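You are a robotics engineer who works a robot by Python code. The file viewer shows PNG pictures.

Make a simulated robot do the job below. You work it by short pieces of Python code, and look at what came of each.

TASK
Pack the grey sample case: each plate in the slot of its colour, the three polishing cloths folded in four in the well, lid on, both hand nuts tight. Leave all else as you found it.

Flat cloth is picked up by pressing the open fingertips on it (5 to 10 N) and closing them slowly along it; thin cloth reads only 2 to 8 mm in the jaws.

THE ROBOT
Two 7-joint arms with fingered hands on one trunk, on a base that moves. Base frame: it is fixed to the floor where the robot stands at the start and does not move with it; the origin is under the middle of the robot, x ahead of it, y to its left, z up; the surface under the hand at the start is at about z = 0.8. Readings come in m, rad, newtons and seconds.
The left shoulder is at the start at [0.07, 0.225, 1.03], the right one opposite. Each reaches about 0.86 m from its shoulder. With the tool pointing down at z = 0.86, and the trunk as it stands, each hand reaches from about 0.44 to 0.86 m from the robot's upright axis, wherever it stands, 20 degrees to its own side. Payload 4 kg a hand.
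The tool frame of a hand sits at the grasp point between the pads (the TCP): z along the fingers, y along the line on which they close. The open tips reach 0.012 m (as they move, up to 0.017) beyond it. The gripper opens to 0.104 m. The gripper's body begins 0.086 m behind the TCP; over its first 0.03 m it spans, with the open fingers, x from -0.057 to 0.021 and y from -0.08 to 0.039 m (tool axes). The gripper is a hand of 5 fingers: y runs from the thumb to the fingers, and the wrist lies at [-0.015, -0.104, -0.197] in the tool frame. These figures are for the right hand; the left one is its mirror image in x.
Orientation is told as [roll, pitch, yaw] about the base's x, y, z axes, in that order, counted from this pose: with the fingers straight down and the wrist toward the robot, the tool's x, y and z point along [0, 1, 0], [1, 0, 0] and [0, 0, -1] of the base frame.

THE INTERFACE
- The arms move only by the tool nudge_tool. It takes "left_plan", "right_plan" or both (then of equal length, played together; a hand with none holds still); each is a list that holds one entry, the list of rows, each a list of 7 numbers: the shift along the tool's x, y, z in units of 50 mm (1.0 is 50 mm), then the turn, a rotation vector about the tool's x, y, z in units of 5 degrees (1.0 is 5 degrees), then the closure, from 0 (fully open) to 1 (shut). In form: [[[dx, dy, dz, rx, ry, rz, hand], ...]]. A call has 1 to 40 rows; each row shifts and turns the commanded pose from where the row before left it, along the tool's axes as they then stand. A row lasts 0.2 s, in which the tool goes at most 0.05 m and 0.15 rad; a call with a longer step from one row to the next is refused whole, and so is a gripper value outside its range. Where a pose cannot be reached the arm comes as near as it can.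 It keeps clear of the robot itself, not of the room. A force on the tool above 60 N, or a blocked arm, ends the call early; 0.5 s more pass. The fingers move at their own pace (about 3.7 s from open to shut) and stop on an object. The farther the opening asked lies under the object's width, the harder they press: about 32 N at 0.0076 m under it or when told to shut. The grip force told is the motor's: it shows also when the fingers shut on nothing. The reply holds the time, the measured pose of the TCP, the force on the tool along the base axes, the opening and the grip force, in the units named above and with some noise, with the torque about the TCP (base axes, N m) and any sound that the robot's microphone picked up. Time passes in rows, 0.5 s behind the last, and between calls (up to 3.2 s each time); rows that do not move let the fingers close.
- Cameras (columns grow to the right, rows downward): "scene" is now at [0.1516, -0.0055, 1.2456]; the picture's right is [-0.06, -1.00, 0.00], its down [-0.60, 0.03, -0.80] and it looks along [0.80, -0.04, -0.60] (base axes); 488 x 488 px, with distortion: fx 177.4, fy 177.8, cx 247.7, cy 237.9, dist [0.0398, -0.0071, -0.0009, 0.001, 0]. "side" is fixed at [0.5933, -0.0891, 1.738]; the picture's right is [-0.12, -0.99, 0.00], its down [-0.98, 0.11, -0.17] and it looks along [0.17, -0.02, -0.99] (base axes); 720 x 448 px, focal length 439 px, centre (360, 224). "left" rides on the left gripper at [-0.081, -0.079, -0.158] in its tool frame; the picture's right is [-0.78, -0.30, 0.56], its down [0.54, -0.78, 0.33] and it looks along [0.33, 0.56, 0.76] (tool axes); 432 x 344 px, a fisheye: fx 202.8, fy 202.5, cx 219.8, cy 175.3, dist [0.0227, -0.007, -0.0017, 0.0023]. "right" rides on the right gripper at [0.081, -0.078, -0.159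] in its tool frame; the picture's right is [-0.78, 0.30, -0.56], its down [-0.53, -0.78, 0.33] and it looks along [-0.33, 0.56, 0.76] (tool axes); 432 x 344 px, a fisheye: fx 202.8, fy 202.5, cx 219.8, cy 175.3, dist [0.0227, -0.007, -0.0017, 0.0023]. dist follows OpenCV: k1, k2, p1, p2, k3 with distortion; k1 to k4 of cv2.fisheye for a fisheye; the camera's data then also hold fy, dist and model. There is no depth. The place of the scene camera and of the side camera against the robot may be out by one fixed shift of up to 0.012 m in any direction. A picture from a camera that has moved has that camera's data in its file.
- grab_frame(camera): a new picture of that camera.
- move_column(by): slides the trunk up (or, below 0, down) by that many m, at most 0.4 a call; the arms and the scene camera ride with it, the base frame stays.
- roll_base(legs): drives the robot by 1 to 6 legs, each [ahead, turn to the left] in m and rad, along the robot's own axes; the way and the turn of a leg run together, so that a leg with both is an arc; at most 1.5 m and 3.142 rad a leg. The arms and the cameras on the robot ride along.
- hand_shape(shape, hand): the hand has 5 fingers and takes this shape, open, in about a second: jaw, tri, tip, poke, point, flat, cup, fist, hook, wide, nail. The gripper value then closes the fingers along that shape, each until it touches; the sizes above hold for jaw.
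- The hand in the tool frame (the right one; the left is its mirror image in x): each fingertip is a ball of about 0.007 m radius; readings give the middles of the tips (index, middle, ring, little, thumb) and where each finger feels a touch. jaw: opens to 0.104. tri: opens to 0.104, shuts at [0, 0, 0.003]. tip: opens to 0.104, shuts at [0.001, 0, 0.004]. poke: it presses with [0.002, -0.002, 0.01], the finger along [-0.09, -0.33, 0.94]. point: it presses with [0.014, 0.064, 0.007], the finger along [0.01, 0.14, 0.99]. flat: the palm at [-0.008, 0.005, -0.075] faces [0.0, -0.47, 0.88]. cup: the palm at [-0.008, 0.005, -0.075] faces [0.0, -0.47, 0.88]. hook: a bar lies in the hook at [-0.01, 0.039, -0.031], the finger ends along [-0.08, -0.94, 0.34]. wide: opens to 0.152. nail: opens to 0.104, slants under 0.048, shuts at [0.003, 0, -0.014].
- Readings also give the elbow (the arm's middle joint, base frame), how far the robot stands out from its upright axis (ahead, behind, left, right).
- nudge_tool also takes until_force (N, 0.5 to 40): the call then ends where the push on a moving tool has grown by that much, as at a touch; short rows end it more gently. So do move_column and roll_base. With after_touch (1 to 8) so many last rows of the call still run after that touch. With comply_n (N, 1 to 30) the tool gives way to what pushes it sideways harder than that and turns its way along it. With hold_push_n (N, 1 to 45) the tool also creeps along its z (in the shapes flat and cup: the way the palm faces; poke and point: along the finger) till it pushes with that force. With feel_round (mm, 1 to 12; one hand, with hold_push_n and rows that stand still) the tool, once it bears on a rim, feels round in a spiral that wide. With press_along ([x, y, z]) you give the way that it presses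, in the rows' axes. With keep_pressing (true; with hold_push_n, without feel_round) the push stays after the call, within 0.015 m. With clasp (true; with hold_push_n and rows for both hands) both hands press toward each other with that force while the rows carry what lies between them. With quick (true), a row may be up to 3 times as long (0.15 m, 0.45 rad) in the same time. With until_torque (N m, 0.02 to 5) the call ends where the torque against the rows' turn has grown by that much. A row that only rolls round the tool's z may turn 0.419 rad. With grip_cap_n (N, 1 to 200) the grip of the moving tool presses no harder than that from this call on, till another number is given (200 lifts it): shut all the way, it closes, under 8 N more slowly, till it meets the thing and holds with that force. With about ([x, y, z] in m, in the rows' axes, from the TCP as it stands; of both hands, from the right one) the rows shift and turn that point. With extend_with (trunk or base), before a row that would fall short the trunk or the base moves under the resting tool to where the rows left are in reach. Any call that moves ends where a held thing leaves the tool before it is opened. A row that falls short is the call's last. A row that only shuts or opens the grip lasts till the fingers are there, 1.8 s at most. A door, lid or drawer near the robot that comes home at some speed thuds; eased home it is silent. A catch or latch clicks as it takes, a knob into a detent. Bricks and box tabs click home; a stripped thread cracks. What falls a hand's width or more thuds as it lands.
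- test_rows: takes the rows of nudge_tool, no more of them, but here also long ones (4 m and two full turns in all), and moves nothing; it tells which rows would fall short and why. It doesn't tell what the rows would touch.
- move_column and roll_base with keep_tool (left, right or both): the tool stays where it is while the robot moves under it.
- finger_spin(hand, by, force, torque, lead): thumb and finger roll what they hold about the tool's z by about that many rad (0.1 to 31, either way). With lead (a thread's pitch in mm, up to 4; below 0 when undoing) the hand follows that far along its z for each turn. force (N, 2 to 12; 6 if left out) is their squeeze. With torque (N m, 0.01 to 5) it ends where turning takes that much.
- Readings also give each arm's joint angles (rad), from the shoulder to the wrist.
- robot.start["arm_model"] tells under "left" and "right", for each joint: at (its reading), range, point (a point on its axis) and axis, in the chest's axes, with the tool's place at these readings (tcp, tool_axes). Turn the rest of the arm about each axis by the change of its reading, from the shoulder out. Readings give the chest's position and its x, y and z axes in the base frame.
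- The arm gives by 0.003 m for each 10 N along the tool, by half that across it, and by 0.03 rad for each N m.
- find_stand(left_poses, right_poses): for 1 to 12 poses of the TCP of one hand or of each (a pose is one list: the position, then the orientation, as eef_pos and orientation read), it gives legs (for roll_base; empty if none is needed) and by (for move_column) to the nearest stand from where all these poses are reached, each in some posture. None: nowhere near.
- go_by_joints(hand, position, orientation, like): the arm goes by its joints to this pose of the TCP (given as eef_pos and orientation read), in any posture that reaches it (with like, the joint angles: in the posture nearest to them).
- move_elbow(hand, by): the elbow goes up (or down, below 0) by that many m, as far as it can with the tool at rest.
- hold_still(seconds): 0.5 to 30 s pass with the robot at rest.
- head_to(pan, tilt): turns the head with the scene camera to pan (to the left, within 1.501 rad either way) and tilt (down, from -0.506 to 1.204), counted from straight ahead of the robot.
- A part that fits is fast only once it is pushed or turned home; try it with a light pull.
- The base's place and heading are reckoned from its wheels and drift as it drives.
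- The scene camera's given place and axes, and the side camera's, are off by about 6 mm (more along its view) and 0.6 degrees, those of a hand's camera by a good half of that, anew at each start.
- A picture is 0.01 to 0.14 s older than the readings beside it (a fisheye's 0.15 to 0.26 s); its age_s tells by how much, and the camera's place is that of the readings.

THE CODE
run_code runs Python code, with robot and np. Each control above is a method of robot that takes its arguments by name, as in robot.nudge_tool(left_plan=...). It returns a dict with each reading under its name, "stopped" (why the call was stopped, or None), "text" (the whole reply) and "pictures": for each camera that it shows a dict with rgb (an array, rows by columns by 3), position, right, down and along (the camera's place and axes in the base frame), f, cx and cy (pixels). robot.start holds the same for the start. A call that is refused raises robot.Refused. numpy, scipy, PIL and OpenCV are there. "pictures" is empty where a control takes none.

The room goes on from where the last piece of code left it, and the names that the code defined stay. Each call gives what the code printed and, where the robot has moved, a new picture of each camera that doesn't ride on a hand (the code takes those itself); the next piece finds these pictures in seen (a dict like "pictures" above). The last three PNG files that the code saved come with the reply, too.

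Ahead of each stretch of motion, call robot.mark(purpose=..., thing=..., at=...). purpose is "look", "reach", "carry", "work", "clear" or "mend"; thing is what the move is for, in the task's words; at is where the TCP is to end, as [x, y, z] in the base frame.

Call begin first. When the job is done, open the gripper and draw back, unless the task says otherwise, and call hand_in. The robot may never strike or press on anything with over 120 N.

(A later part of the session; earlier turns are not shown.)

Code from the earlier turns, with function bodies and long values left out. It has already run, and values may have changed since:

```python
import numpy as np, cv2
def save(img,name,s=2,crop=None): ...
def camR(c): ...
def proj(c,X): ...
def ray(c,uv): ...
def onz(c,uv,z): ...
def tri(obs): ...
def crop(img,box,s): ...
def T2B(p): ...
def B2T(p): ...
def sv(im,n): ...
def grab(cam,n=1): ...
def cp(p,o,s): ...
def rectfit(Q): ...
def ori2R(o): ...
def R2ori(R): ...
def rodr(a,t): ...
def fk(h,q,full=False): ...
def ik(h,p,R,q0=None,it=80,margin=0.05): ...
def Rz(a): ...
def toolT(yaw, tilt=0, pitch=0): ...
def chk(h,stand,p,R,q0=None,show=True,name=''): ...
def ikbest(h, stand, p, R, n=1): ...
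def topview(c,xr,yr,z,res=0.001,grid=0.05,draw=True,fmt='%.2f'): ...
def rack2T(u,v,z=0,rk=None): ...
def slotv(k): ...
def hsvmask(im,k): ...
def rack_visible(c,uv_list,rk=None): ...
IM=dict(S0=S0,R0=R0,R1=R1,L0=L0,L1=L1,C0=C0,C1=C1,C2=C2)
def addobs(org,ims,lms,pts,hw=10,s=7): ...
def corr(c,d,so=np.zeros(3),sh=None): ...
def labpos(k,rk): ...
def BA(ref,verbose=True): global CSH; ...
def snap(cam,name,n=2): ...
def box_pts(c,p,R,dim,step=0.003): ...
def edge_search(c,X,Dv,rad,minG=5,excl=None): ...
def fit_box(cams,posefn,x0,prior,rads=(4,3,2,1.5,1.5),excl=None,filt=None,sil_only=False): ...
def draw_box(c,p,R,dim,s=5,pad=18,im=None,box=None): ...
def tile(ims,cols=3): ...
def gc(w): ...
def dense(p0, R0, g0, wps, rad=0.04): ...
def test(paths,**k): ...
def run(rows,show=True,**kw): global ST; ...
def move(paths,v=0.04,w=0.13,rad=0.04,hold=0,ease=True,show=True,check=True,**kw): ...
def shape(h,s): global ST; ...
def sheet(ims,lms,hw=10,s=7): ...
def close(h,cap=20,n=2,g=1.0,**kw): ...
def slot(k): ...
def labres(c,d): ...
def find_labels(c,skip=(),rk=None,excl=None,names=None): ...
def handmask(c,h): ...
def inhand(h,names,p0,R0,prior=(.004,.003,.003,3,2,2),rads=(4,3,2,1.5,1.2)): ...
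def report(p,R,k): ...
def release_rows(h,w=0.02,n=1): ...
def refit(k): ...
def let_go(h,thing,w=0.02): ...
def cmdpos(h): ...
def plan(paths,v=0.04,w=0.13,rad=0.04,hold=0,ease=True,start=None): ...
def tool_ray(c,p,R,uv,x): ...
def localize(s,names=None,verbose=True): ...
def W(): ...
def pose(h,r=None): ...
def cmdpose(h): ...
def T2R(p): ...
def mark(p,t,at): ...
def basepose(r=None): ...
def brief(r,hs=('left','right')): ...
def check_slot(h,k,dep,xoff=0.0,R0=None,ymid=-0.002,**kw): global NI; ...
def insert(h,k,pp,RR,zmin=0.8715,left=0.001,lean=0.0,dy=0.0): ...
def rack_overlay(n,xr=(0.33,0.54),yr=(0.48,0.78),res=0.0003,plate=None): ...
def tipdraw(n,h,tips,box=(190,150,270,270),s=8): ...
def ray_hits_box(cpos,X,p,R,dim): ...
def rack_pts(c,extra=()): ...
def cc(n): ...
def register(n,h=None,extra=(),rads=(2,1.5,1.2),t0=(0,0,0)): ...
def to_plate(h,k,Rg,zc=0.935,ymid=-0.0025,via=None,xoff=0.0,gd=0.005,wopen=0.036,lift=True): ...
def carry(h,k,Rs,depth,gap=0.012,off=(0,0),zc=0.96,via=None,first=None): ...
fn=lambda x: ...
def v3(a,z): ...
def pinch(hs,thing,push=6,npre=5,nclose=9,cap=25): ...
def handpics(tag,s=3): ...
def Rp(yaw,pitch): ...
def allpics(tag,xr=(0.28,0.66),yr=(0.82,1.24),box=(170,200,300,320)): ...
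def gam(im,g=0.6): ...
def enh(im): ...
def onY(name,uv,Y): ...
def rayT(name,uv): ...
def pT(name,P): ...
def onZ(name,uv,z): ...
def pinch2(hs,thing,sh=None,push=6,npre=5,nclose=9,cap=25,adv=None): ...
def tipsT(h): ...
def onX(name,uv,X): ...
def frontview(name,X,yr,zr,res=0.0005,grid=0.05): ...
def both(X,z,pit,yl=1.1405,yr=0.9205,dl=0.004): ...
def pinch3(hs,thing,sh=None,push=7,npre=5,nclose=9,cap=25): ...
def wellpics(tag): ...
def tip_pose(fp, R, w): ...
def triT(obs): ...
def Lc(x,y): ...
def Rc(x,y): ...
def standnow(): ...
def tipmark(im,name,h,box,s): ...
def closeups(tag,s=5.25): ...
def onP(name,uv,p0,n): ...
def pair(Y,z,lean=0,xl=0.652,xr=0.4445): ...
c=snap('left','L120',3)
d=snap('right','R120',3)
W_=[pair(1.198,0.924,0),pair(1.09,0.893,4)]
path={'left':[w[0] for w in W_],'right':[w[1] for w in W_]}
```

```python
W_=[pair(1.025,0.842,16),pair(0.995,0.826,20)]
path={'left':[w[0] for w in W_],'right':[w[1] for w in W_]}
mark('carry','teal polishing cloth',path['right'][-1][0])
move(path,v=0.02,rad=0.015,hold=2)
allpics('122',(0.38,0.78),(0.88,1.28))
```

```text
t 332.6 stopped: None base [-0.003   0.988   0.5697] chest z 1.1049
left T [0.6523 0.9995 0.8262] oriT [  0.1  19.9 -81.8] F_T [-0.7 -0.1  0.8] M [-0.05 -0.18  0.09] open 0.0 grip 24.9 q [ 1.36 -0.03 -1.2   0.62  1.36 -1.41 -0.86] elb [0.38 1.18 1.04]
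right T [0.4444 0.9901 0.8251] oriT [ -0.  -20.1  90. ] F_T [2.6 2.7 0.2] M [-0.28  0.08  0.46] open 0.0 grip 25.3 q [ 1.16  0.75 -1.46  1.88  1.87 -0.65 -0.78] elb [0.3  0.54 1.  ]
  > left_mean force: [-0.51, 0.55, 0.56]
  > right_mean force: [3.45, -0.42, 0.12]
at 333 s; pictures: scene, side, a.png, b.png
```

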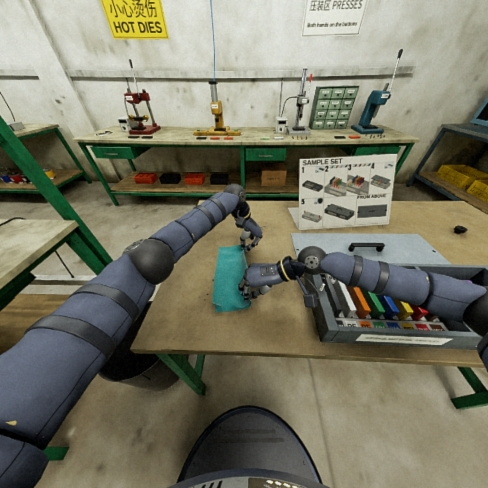

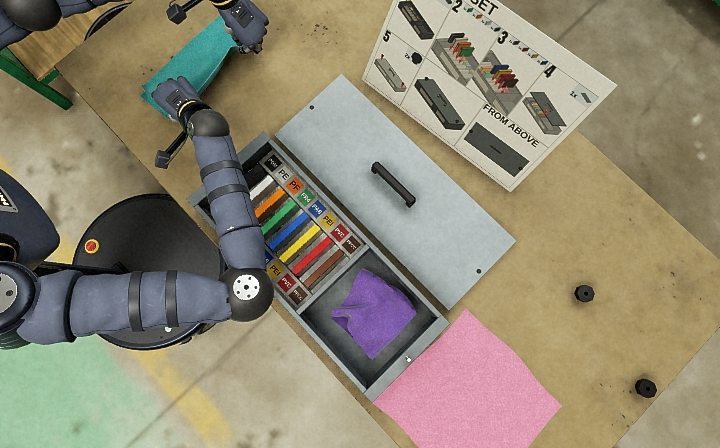

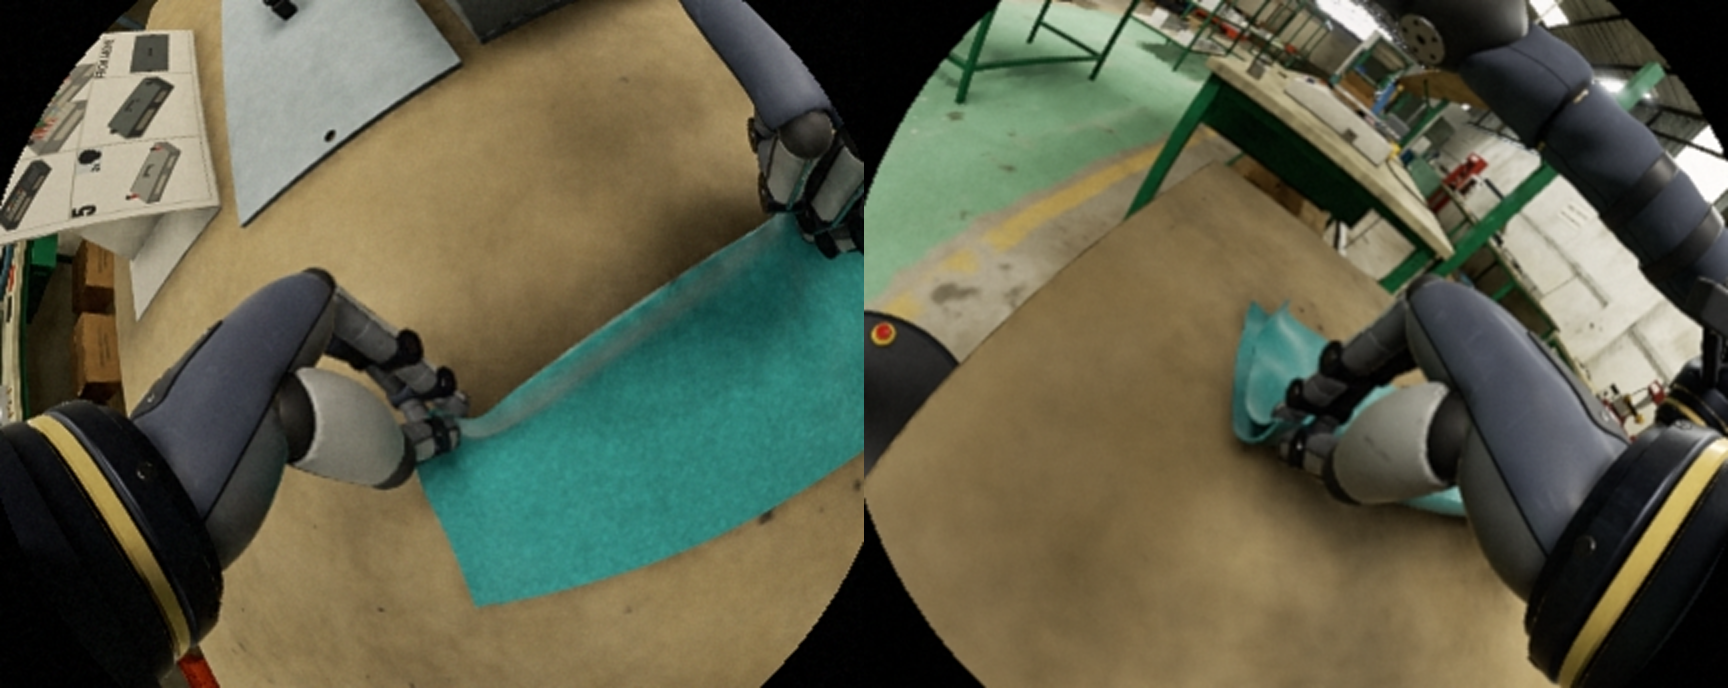

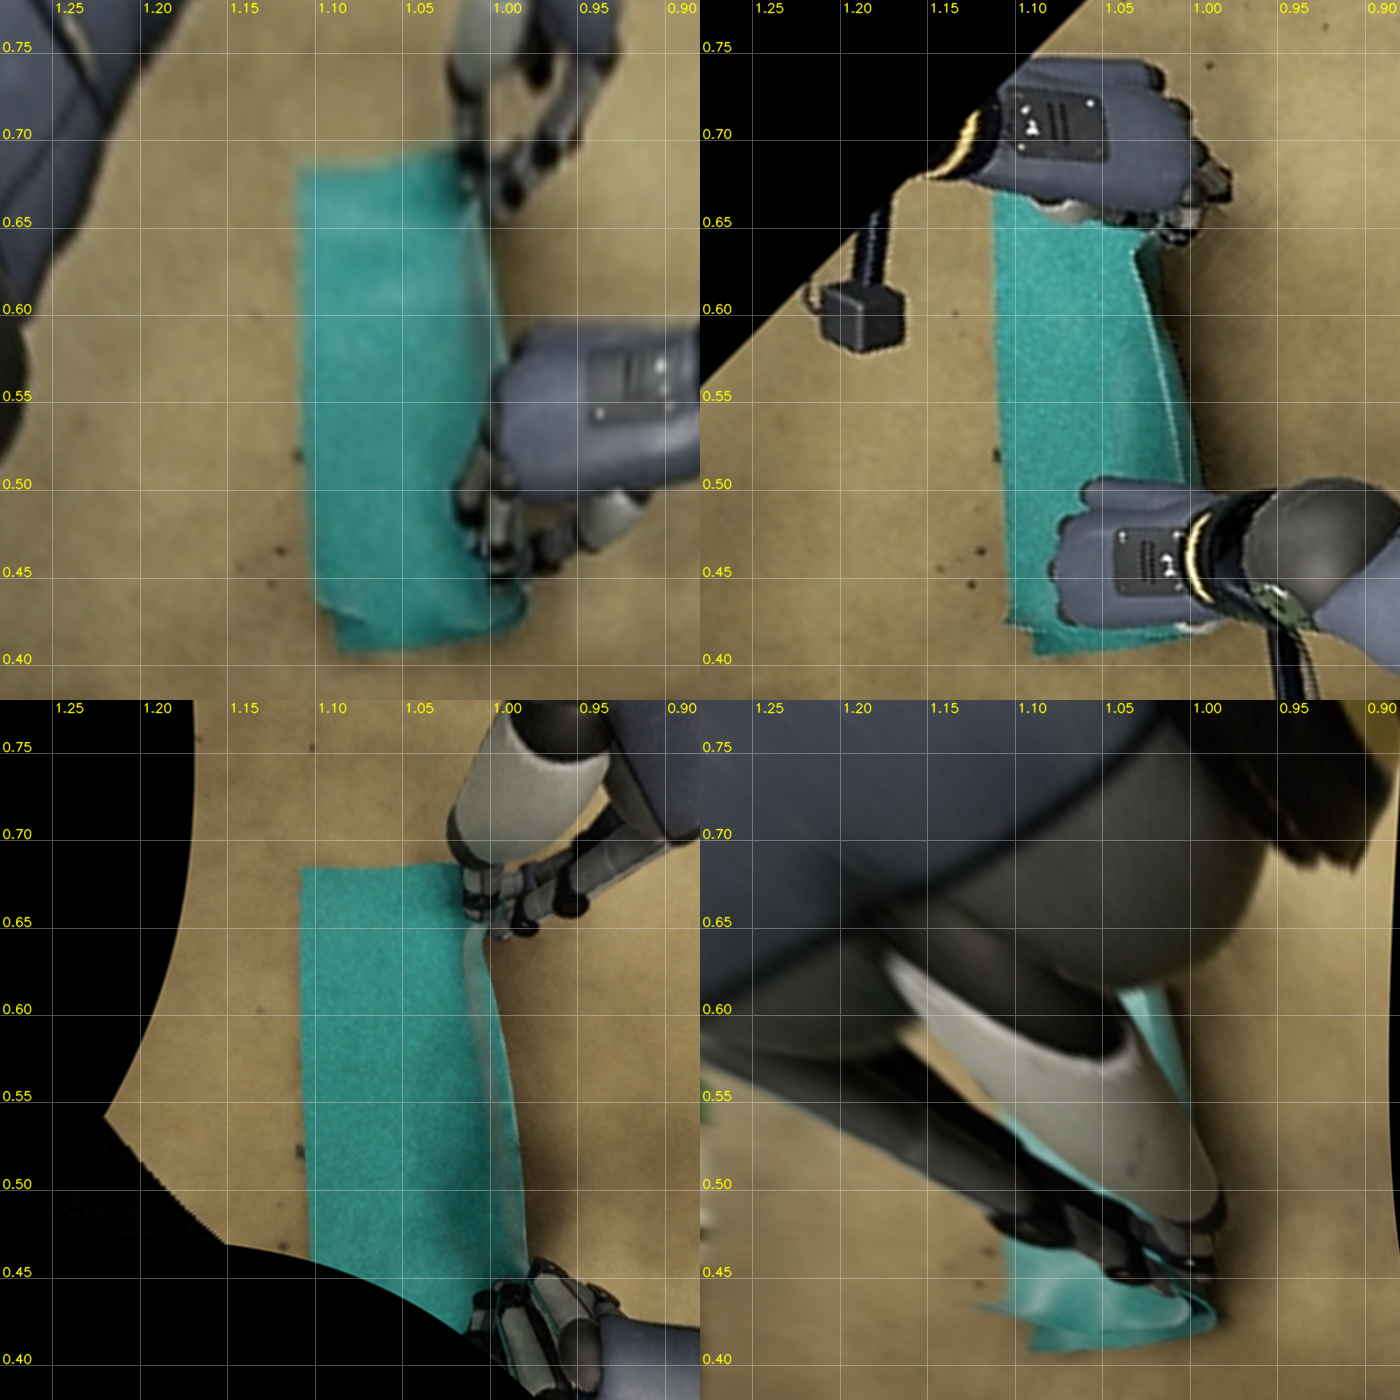

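```python
w=pair(0.982,0.827,13)
mark('clear','teal polishing cloth',w[1][0])
move({'left':[(w[0][0],w[0][1],gc(0.03))],'right':[(w[1][0],w[1][1],gc(0.03))]},v=0.003,hold=1,show=False)
pR=np.array([0.549,1.040,0.84]); RR=toolT(2)
mark('reach','teal polishing cloth',pR)
move({'left':[((0.65,0.99,0.875),toolT(-78,0,6),gc(0.04)),((0.64,1.15,0.93),toolT(-55),gc(0.04)),((0.60,1.30,0.94),toolT(-30),gc(0.04)),((0.58,1.33,0.94),toolT(-25),gc(0.04))],
      'right':[((0.445,0.975,0.87),toolT(85,0,-8),gc(0.04)),((0.47,0.98,0.88),toolT(55),gc(0.04)),((0.535,1.025,0.87),toolT(12),gc(0.04)),(pR,RR,gc(0.04))]},v=0.04,rad=0.025,hold=2)
allpics('123',(0.38,0.72),(0.88,1.22))
```

```text
t 337.8 stopped: None base [-0.003   0.988   0.5697] chest z 1.1038
left T [0.58   1.3299 0.9403] oriT [  0.   -0.2 -25.2] F_T [-1.5 -0.6  1. ] M [ 0.17 -0.3   0.22] open 0.04 grip 0.0 q [ 1.1   1.1  -0.83  1.68  1.38 -1.25  0.02] elb [0.21 1.49 1.04]
right T [0.5486 1.0394 0.8399] oriT [ 0.1 -0.3  2.1] F_T [ 2.7  1.4 -1.4] M [-0.14 -0.11  0.05] open 0.0398 grip 0.0 q [ 1.45  0.22 -1.64  1.69  0.79 -1.44  1.52] elb [0.39 0.7  1.06]
  > left_mean force: [-1.35, 0.92, 1.42]
  > right_mean force: [3.16, -1.88, -0.91]
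at 338 s; pictures: scene, side, a.png, b.png
```

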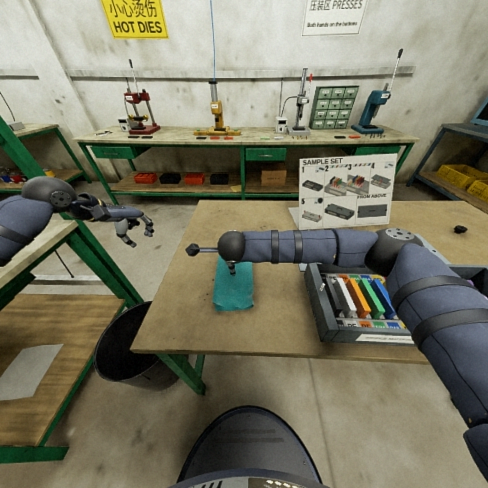

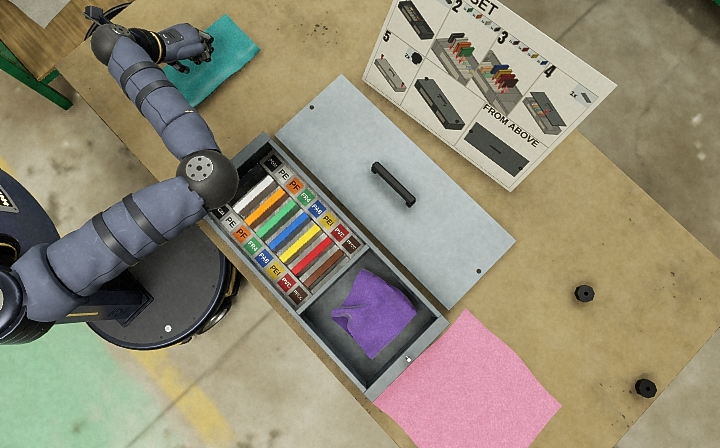

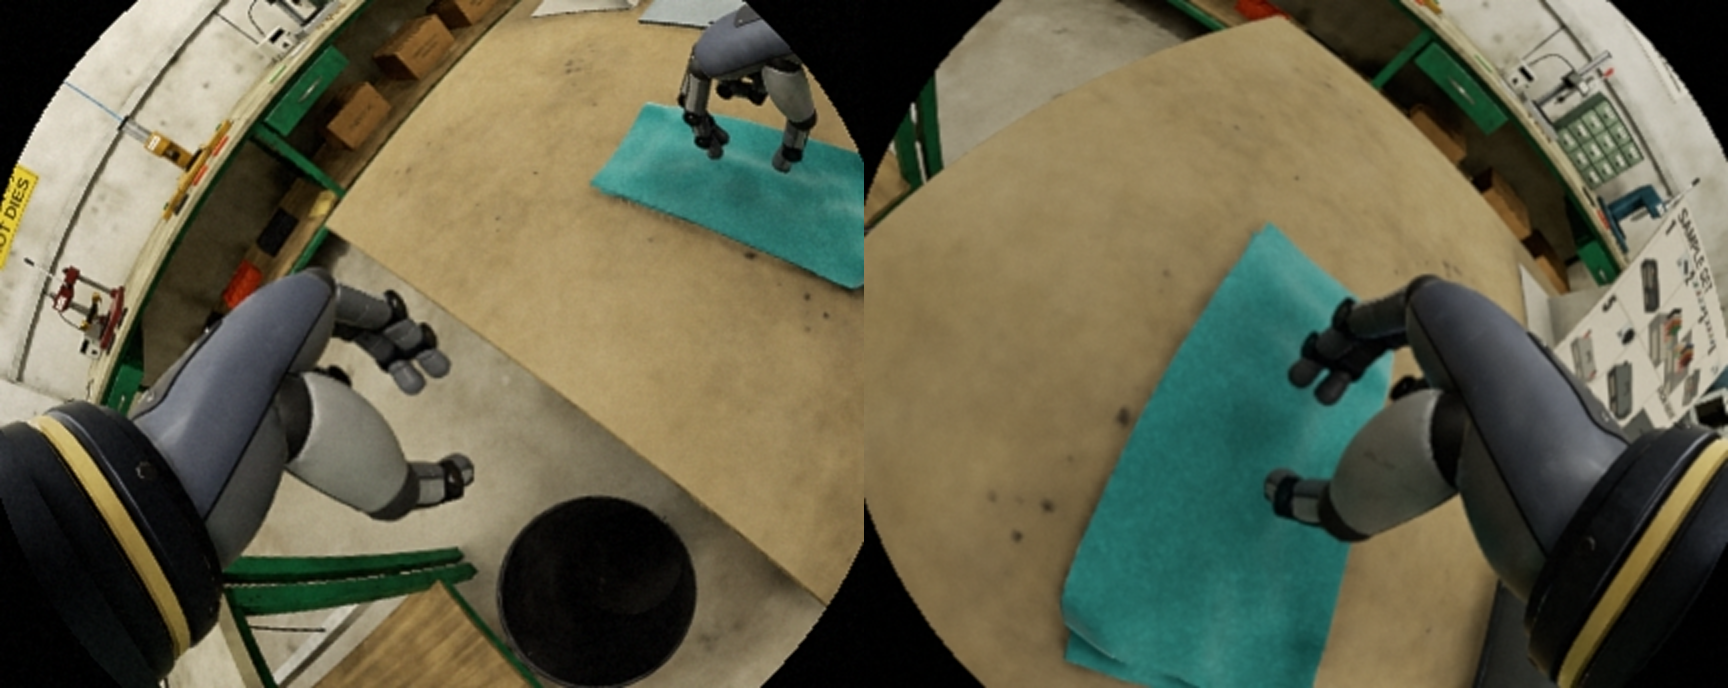

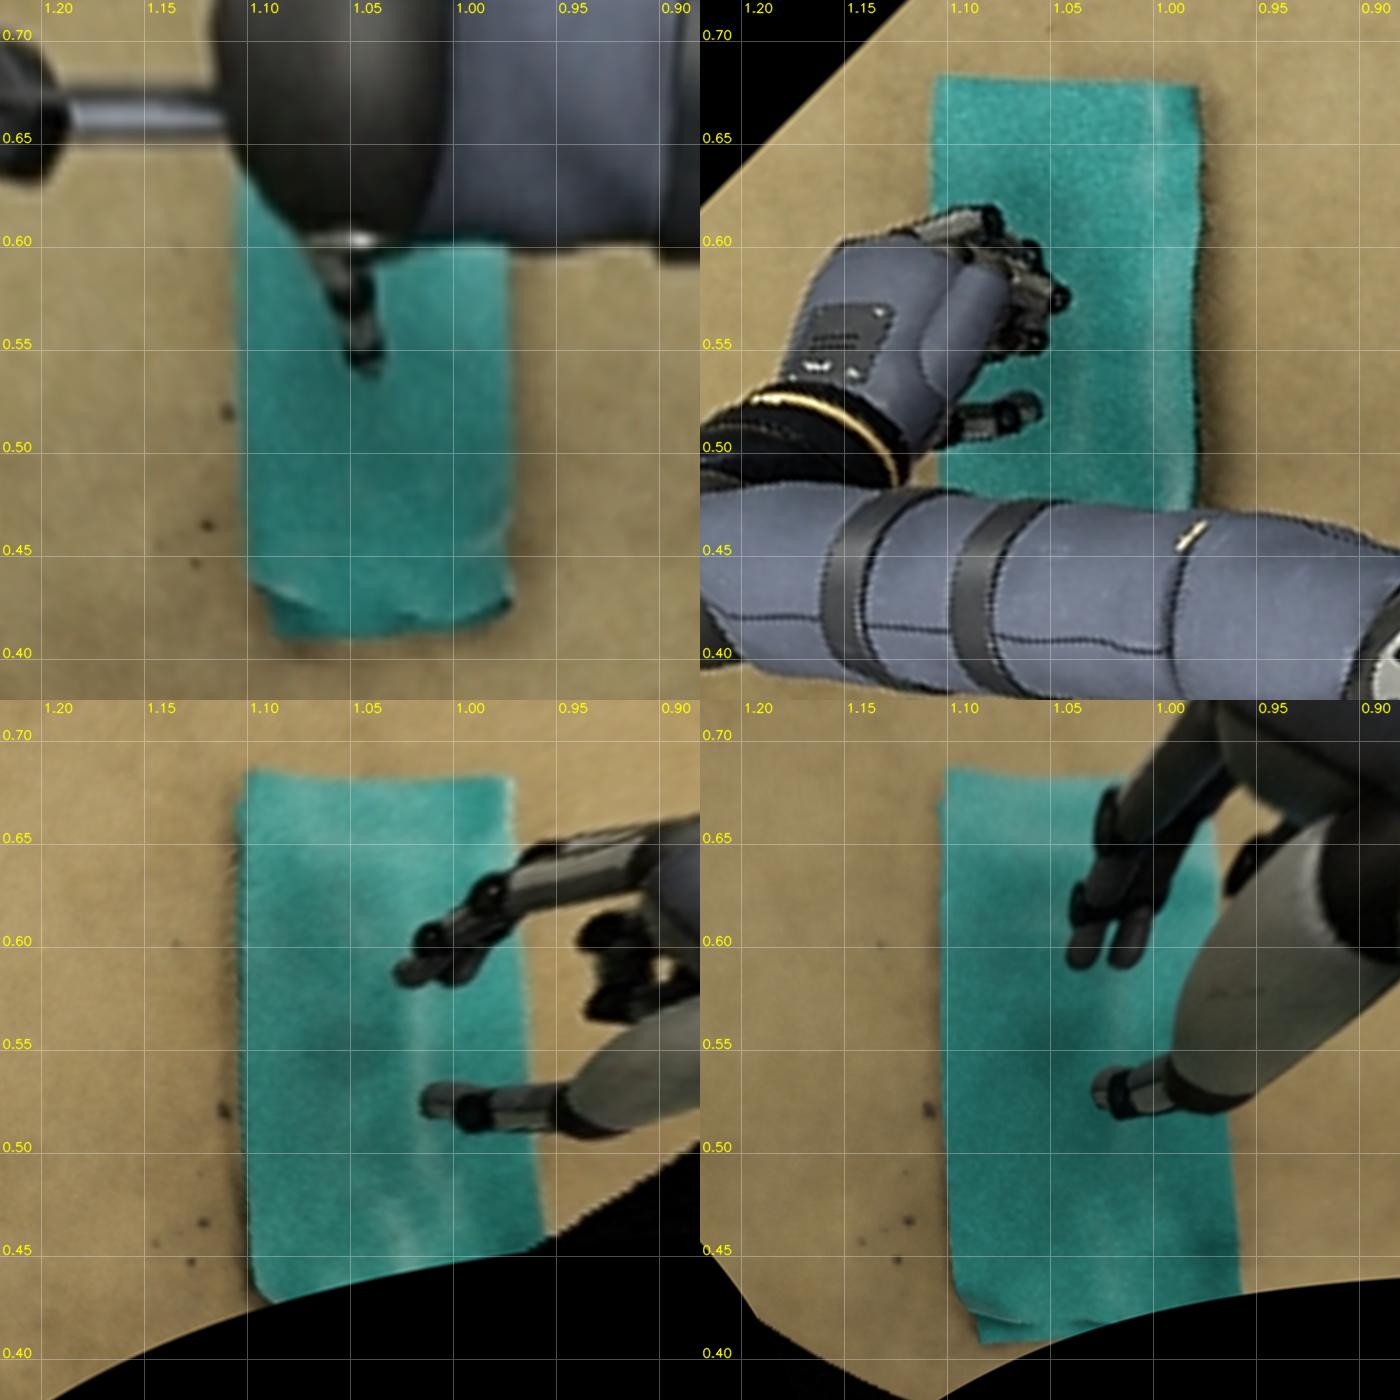

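```python
mark('reach','teal polishing cloth',[0.548,1.040,0.817])
move({'right':[((0.548,1.040,0.8175),toolT(1),None)]},v=0.015,show=False)
pinch3(['right'],'teal polishing cloth',sh={'right':(0,0,-0.002)},push=8,npre=6,nclose=8)
allpics('124',(0.38,0.72),(0.88,1.22))
```

```text
t 343.8 stopped: None base [-0.003   0.988   0.5697] chest z 1.1038
right T [0.5476 1.041  0.8137] oriT [ 0.1 -0.3  1.1] F_T [1.2 1.1 8.5] M [-0.1   0.1  -0.23] open 0.0 grip 25.0 q [ 1.4   0.2  -1.66  1.66  0.74 -1.42  1.55] elb [0.39 0.71 1.05]
  > left_mean force: [-1.46, 0.95, 1.11]
  > right_mean force: [1.34, -0.77, 7.51]
right [[0.5498, 1.0484, 0.809], [0.5505, 1.0331, 0.81], [0.5347, 1.0412, 0.8098]]
at 344 s; pictures: scene, side, a.png, b.png
```

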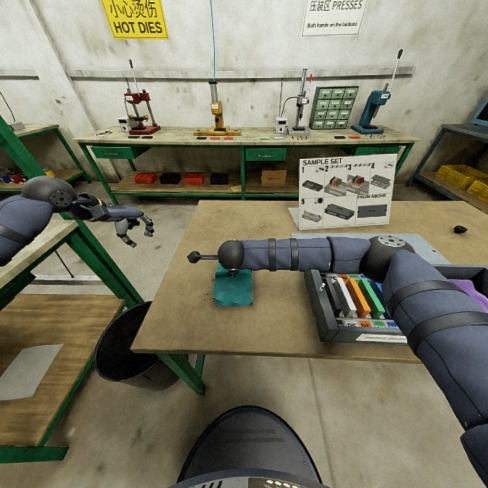

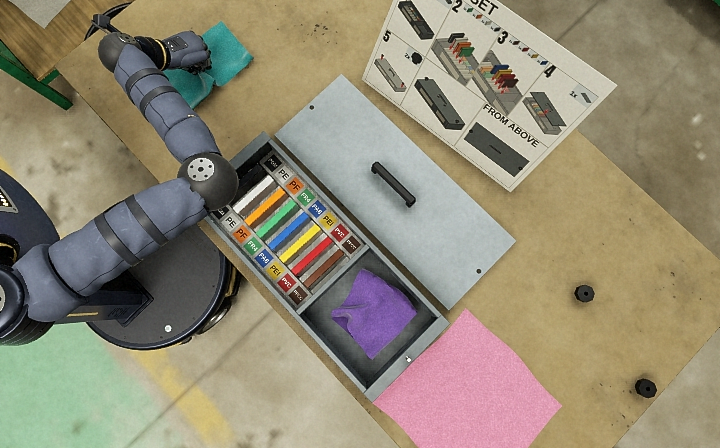

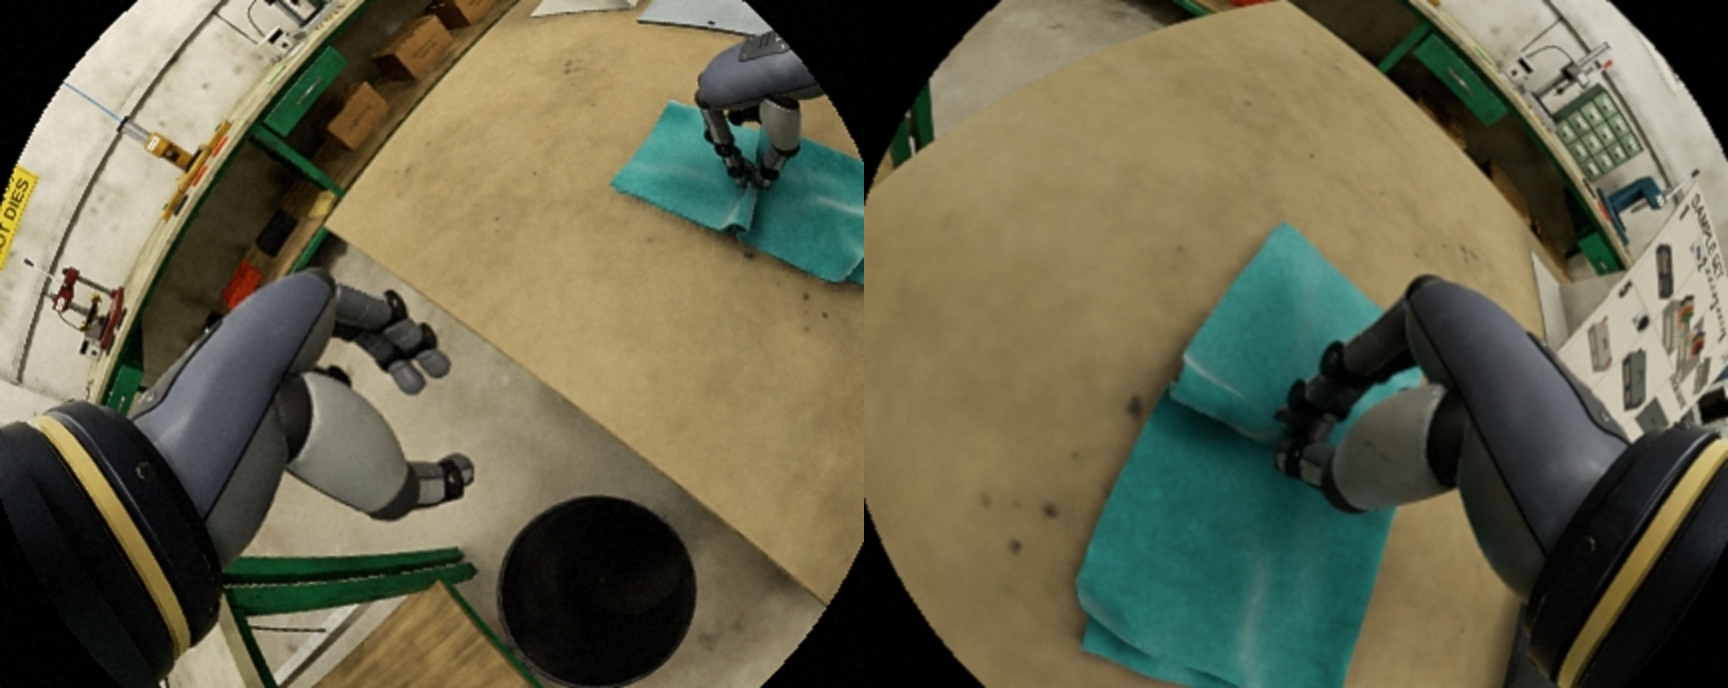

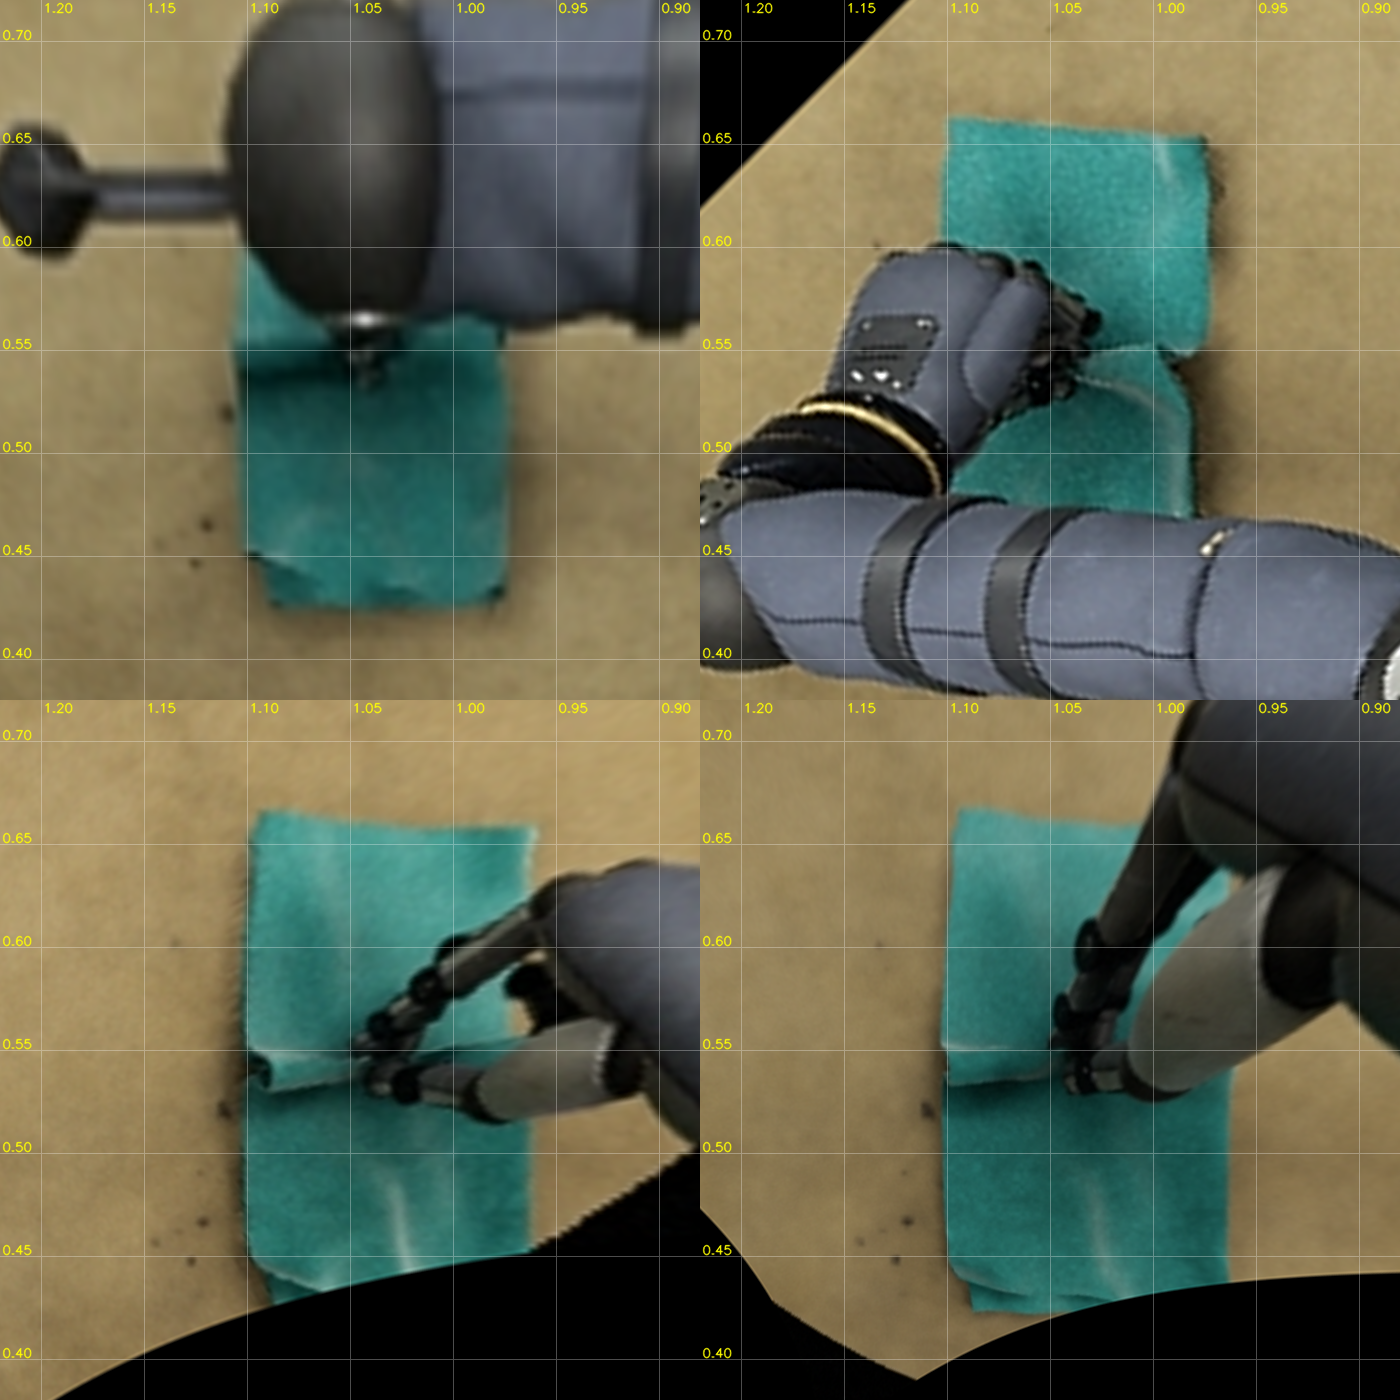

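```python
p2=np.array([0.53,0.92,1.05])
mark('carry','teal polishing cloth',p2)
move({'right':[((0.547,1.04,0.90),toolT(1),None),((0.542,1.01,1.0),toolT(1),None),(p2,toolT(0),None)]},v=0.025,hold=3)
c=snap('left','L125',3); d=snap('right','R125',3); snap('scene','C125',6); snap('side','S125',4)
sv(np.hstack([crop(c['rgb'],(216,0,432,344),2.4),crop(d['rgb'],(0,0,432,344),2.4)]),'a.png')
sv(np.hstack([gam(crop(IM['C125']['rgb'],(220,170,320,280),7.273)[:800],0.8),crop(IM['S125']['rgb'],(100,0,280,160),5)]),'b.png')
```

```text
t 347.3 stopped: None base [-0.003   0.988   0.5697] chest z 1.1033
right T [0.5295 0.9202 1.0499] oriT [0.1 0.1 0.2] F_T [2.3 2.5 0.2] M [-0.31  0.14 -0.07] open 0.0 grip 25.2 q [ 1.75  0.54 -1.32  1.9   1.19 -1.7   1.3 ] elb [0.35 0.6  1.16]
  > left_mean force: [-0.02, 0.94, 1.34]
  > right_mean force: [3.18, -0.31, -0.23]
at 347 s; pictures: scene, side, a.png, b.png
```

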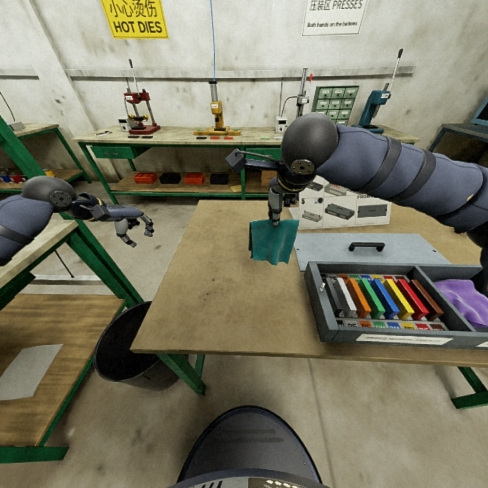

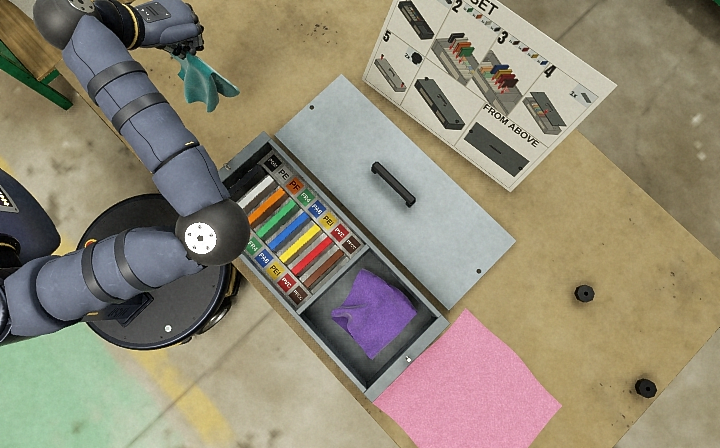

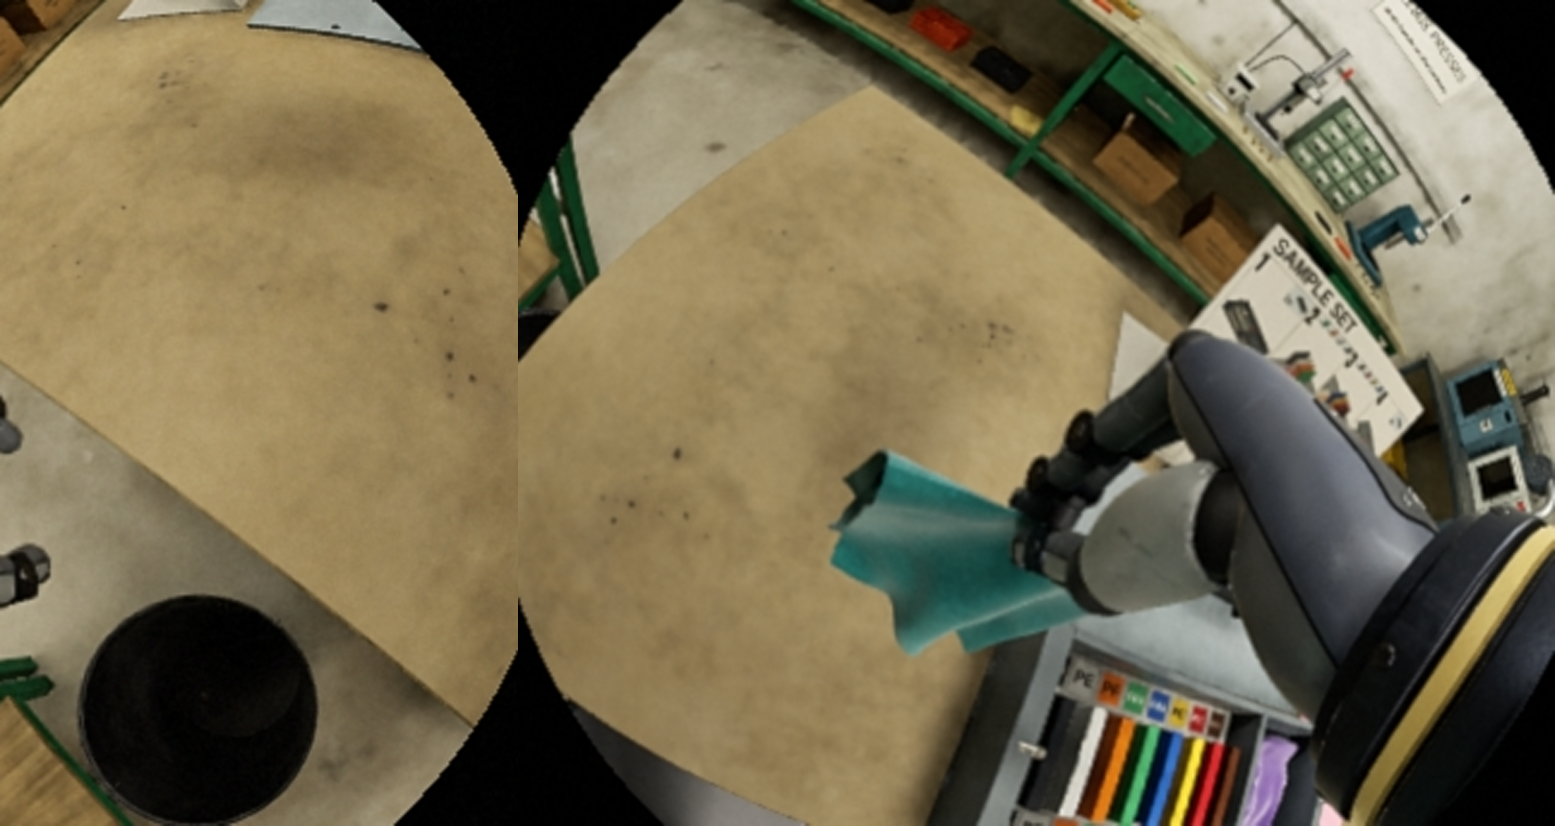

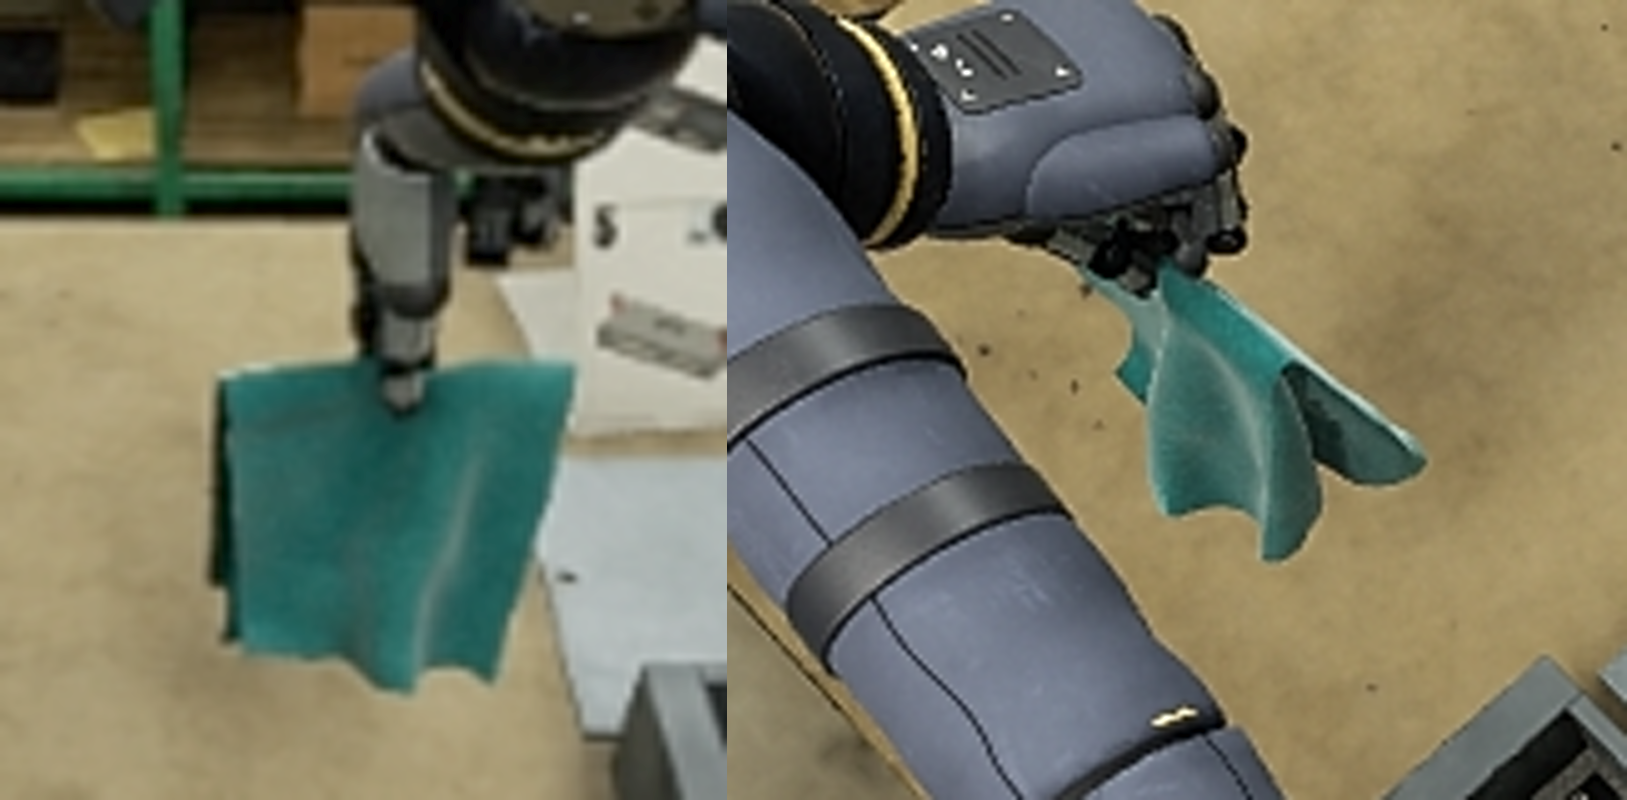

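```python
Y=0.374
pw=np.array([0.455,Y,0.897])
mark('carry','teal polishing cloth',[0.375,Y,0.875])
move({'right':[((0.575,0.50,1.04),toolT(-1),None),((0.585,Y,1.0),toolT(-1),None),((0.585,Y,0.945),toolT(-1),None),((0.545,Y,0.912),toolT(-1,0,-5),None),(pw,toolT(-1,0,-8),None)]},v=0.035,rad=0.025,hold=2)
wellpics('126')
snap('scene','C126',6); sv(gam(crop(IM['C126']['rgb'],(385,225,488,335),9),0.7),'b.png')
```

```text
t 352.5 stopped: None base [-0.003   0.988   0.5697] chest z 1.1033
right T [0.4544 0.3739 0.8974] oriT [ 0.1 -8.  -1.3] F_T [ 1.5  1.3 -0.1] M [-0.14  0.   -0.05] open 0.0 grip 24.9 q [ 1.19  1.81 -1.36  1.61  1.84 -0.63 -0.26] elb [0.02 0.42 1.13]
  > left_mean force: [0.27, -0.39, 1.06]
  > right_mean force: [2.06, -0.76, -0.14]
at 353 s; pictures: scene, side, a.png, b.png
```

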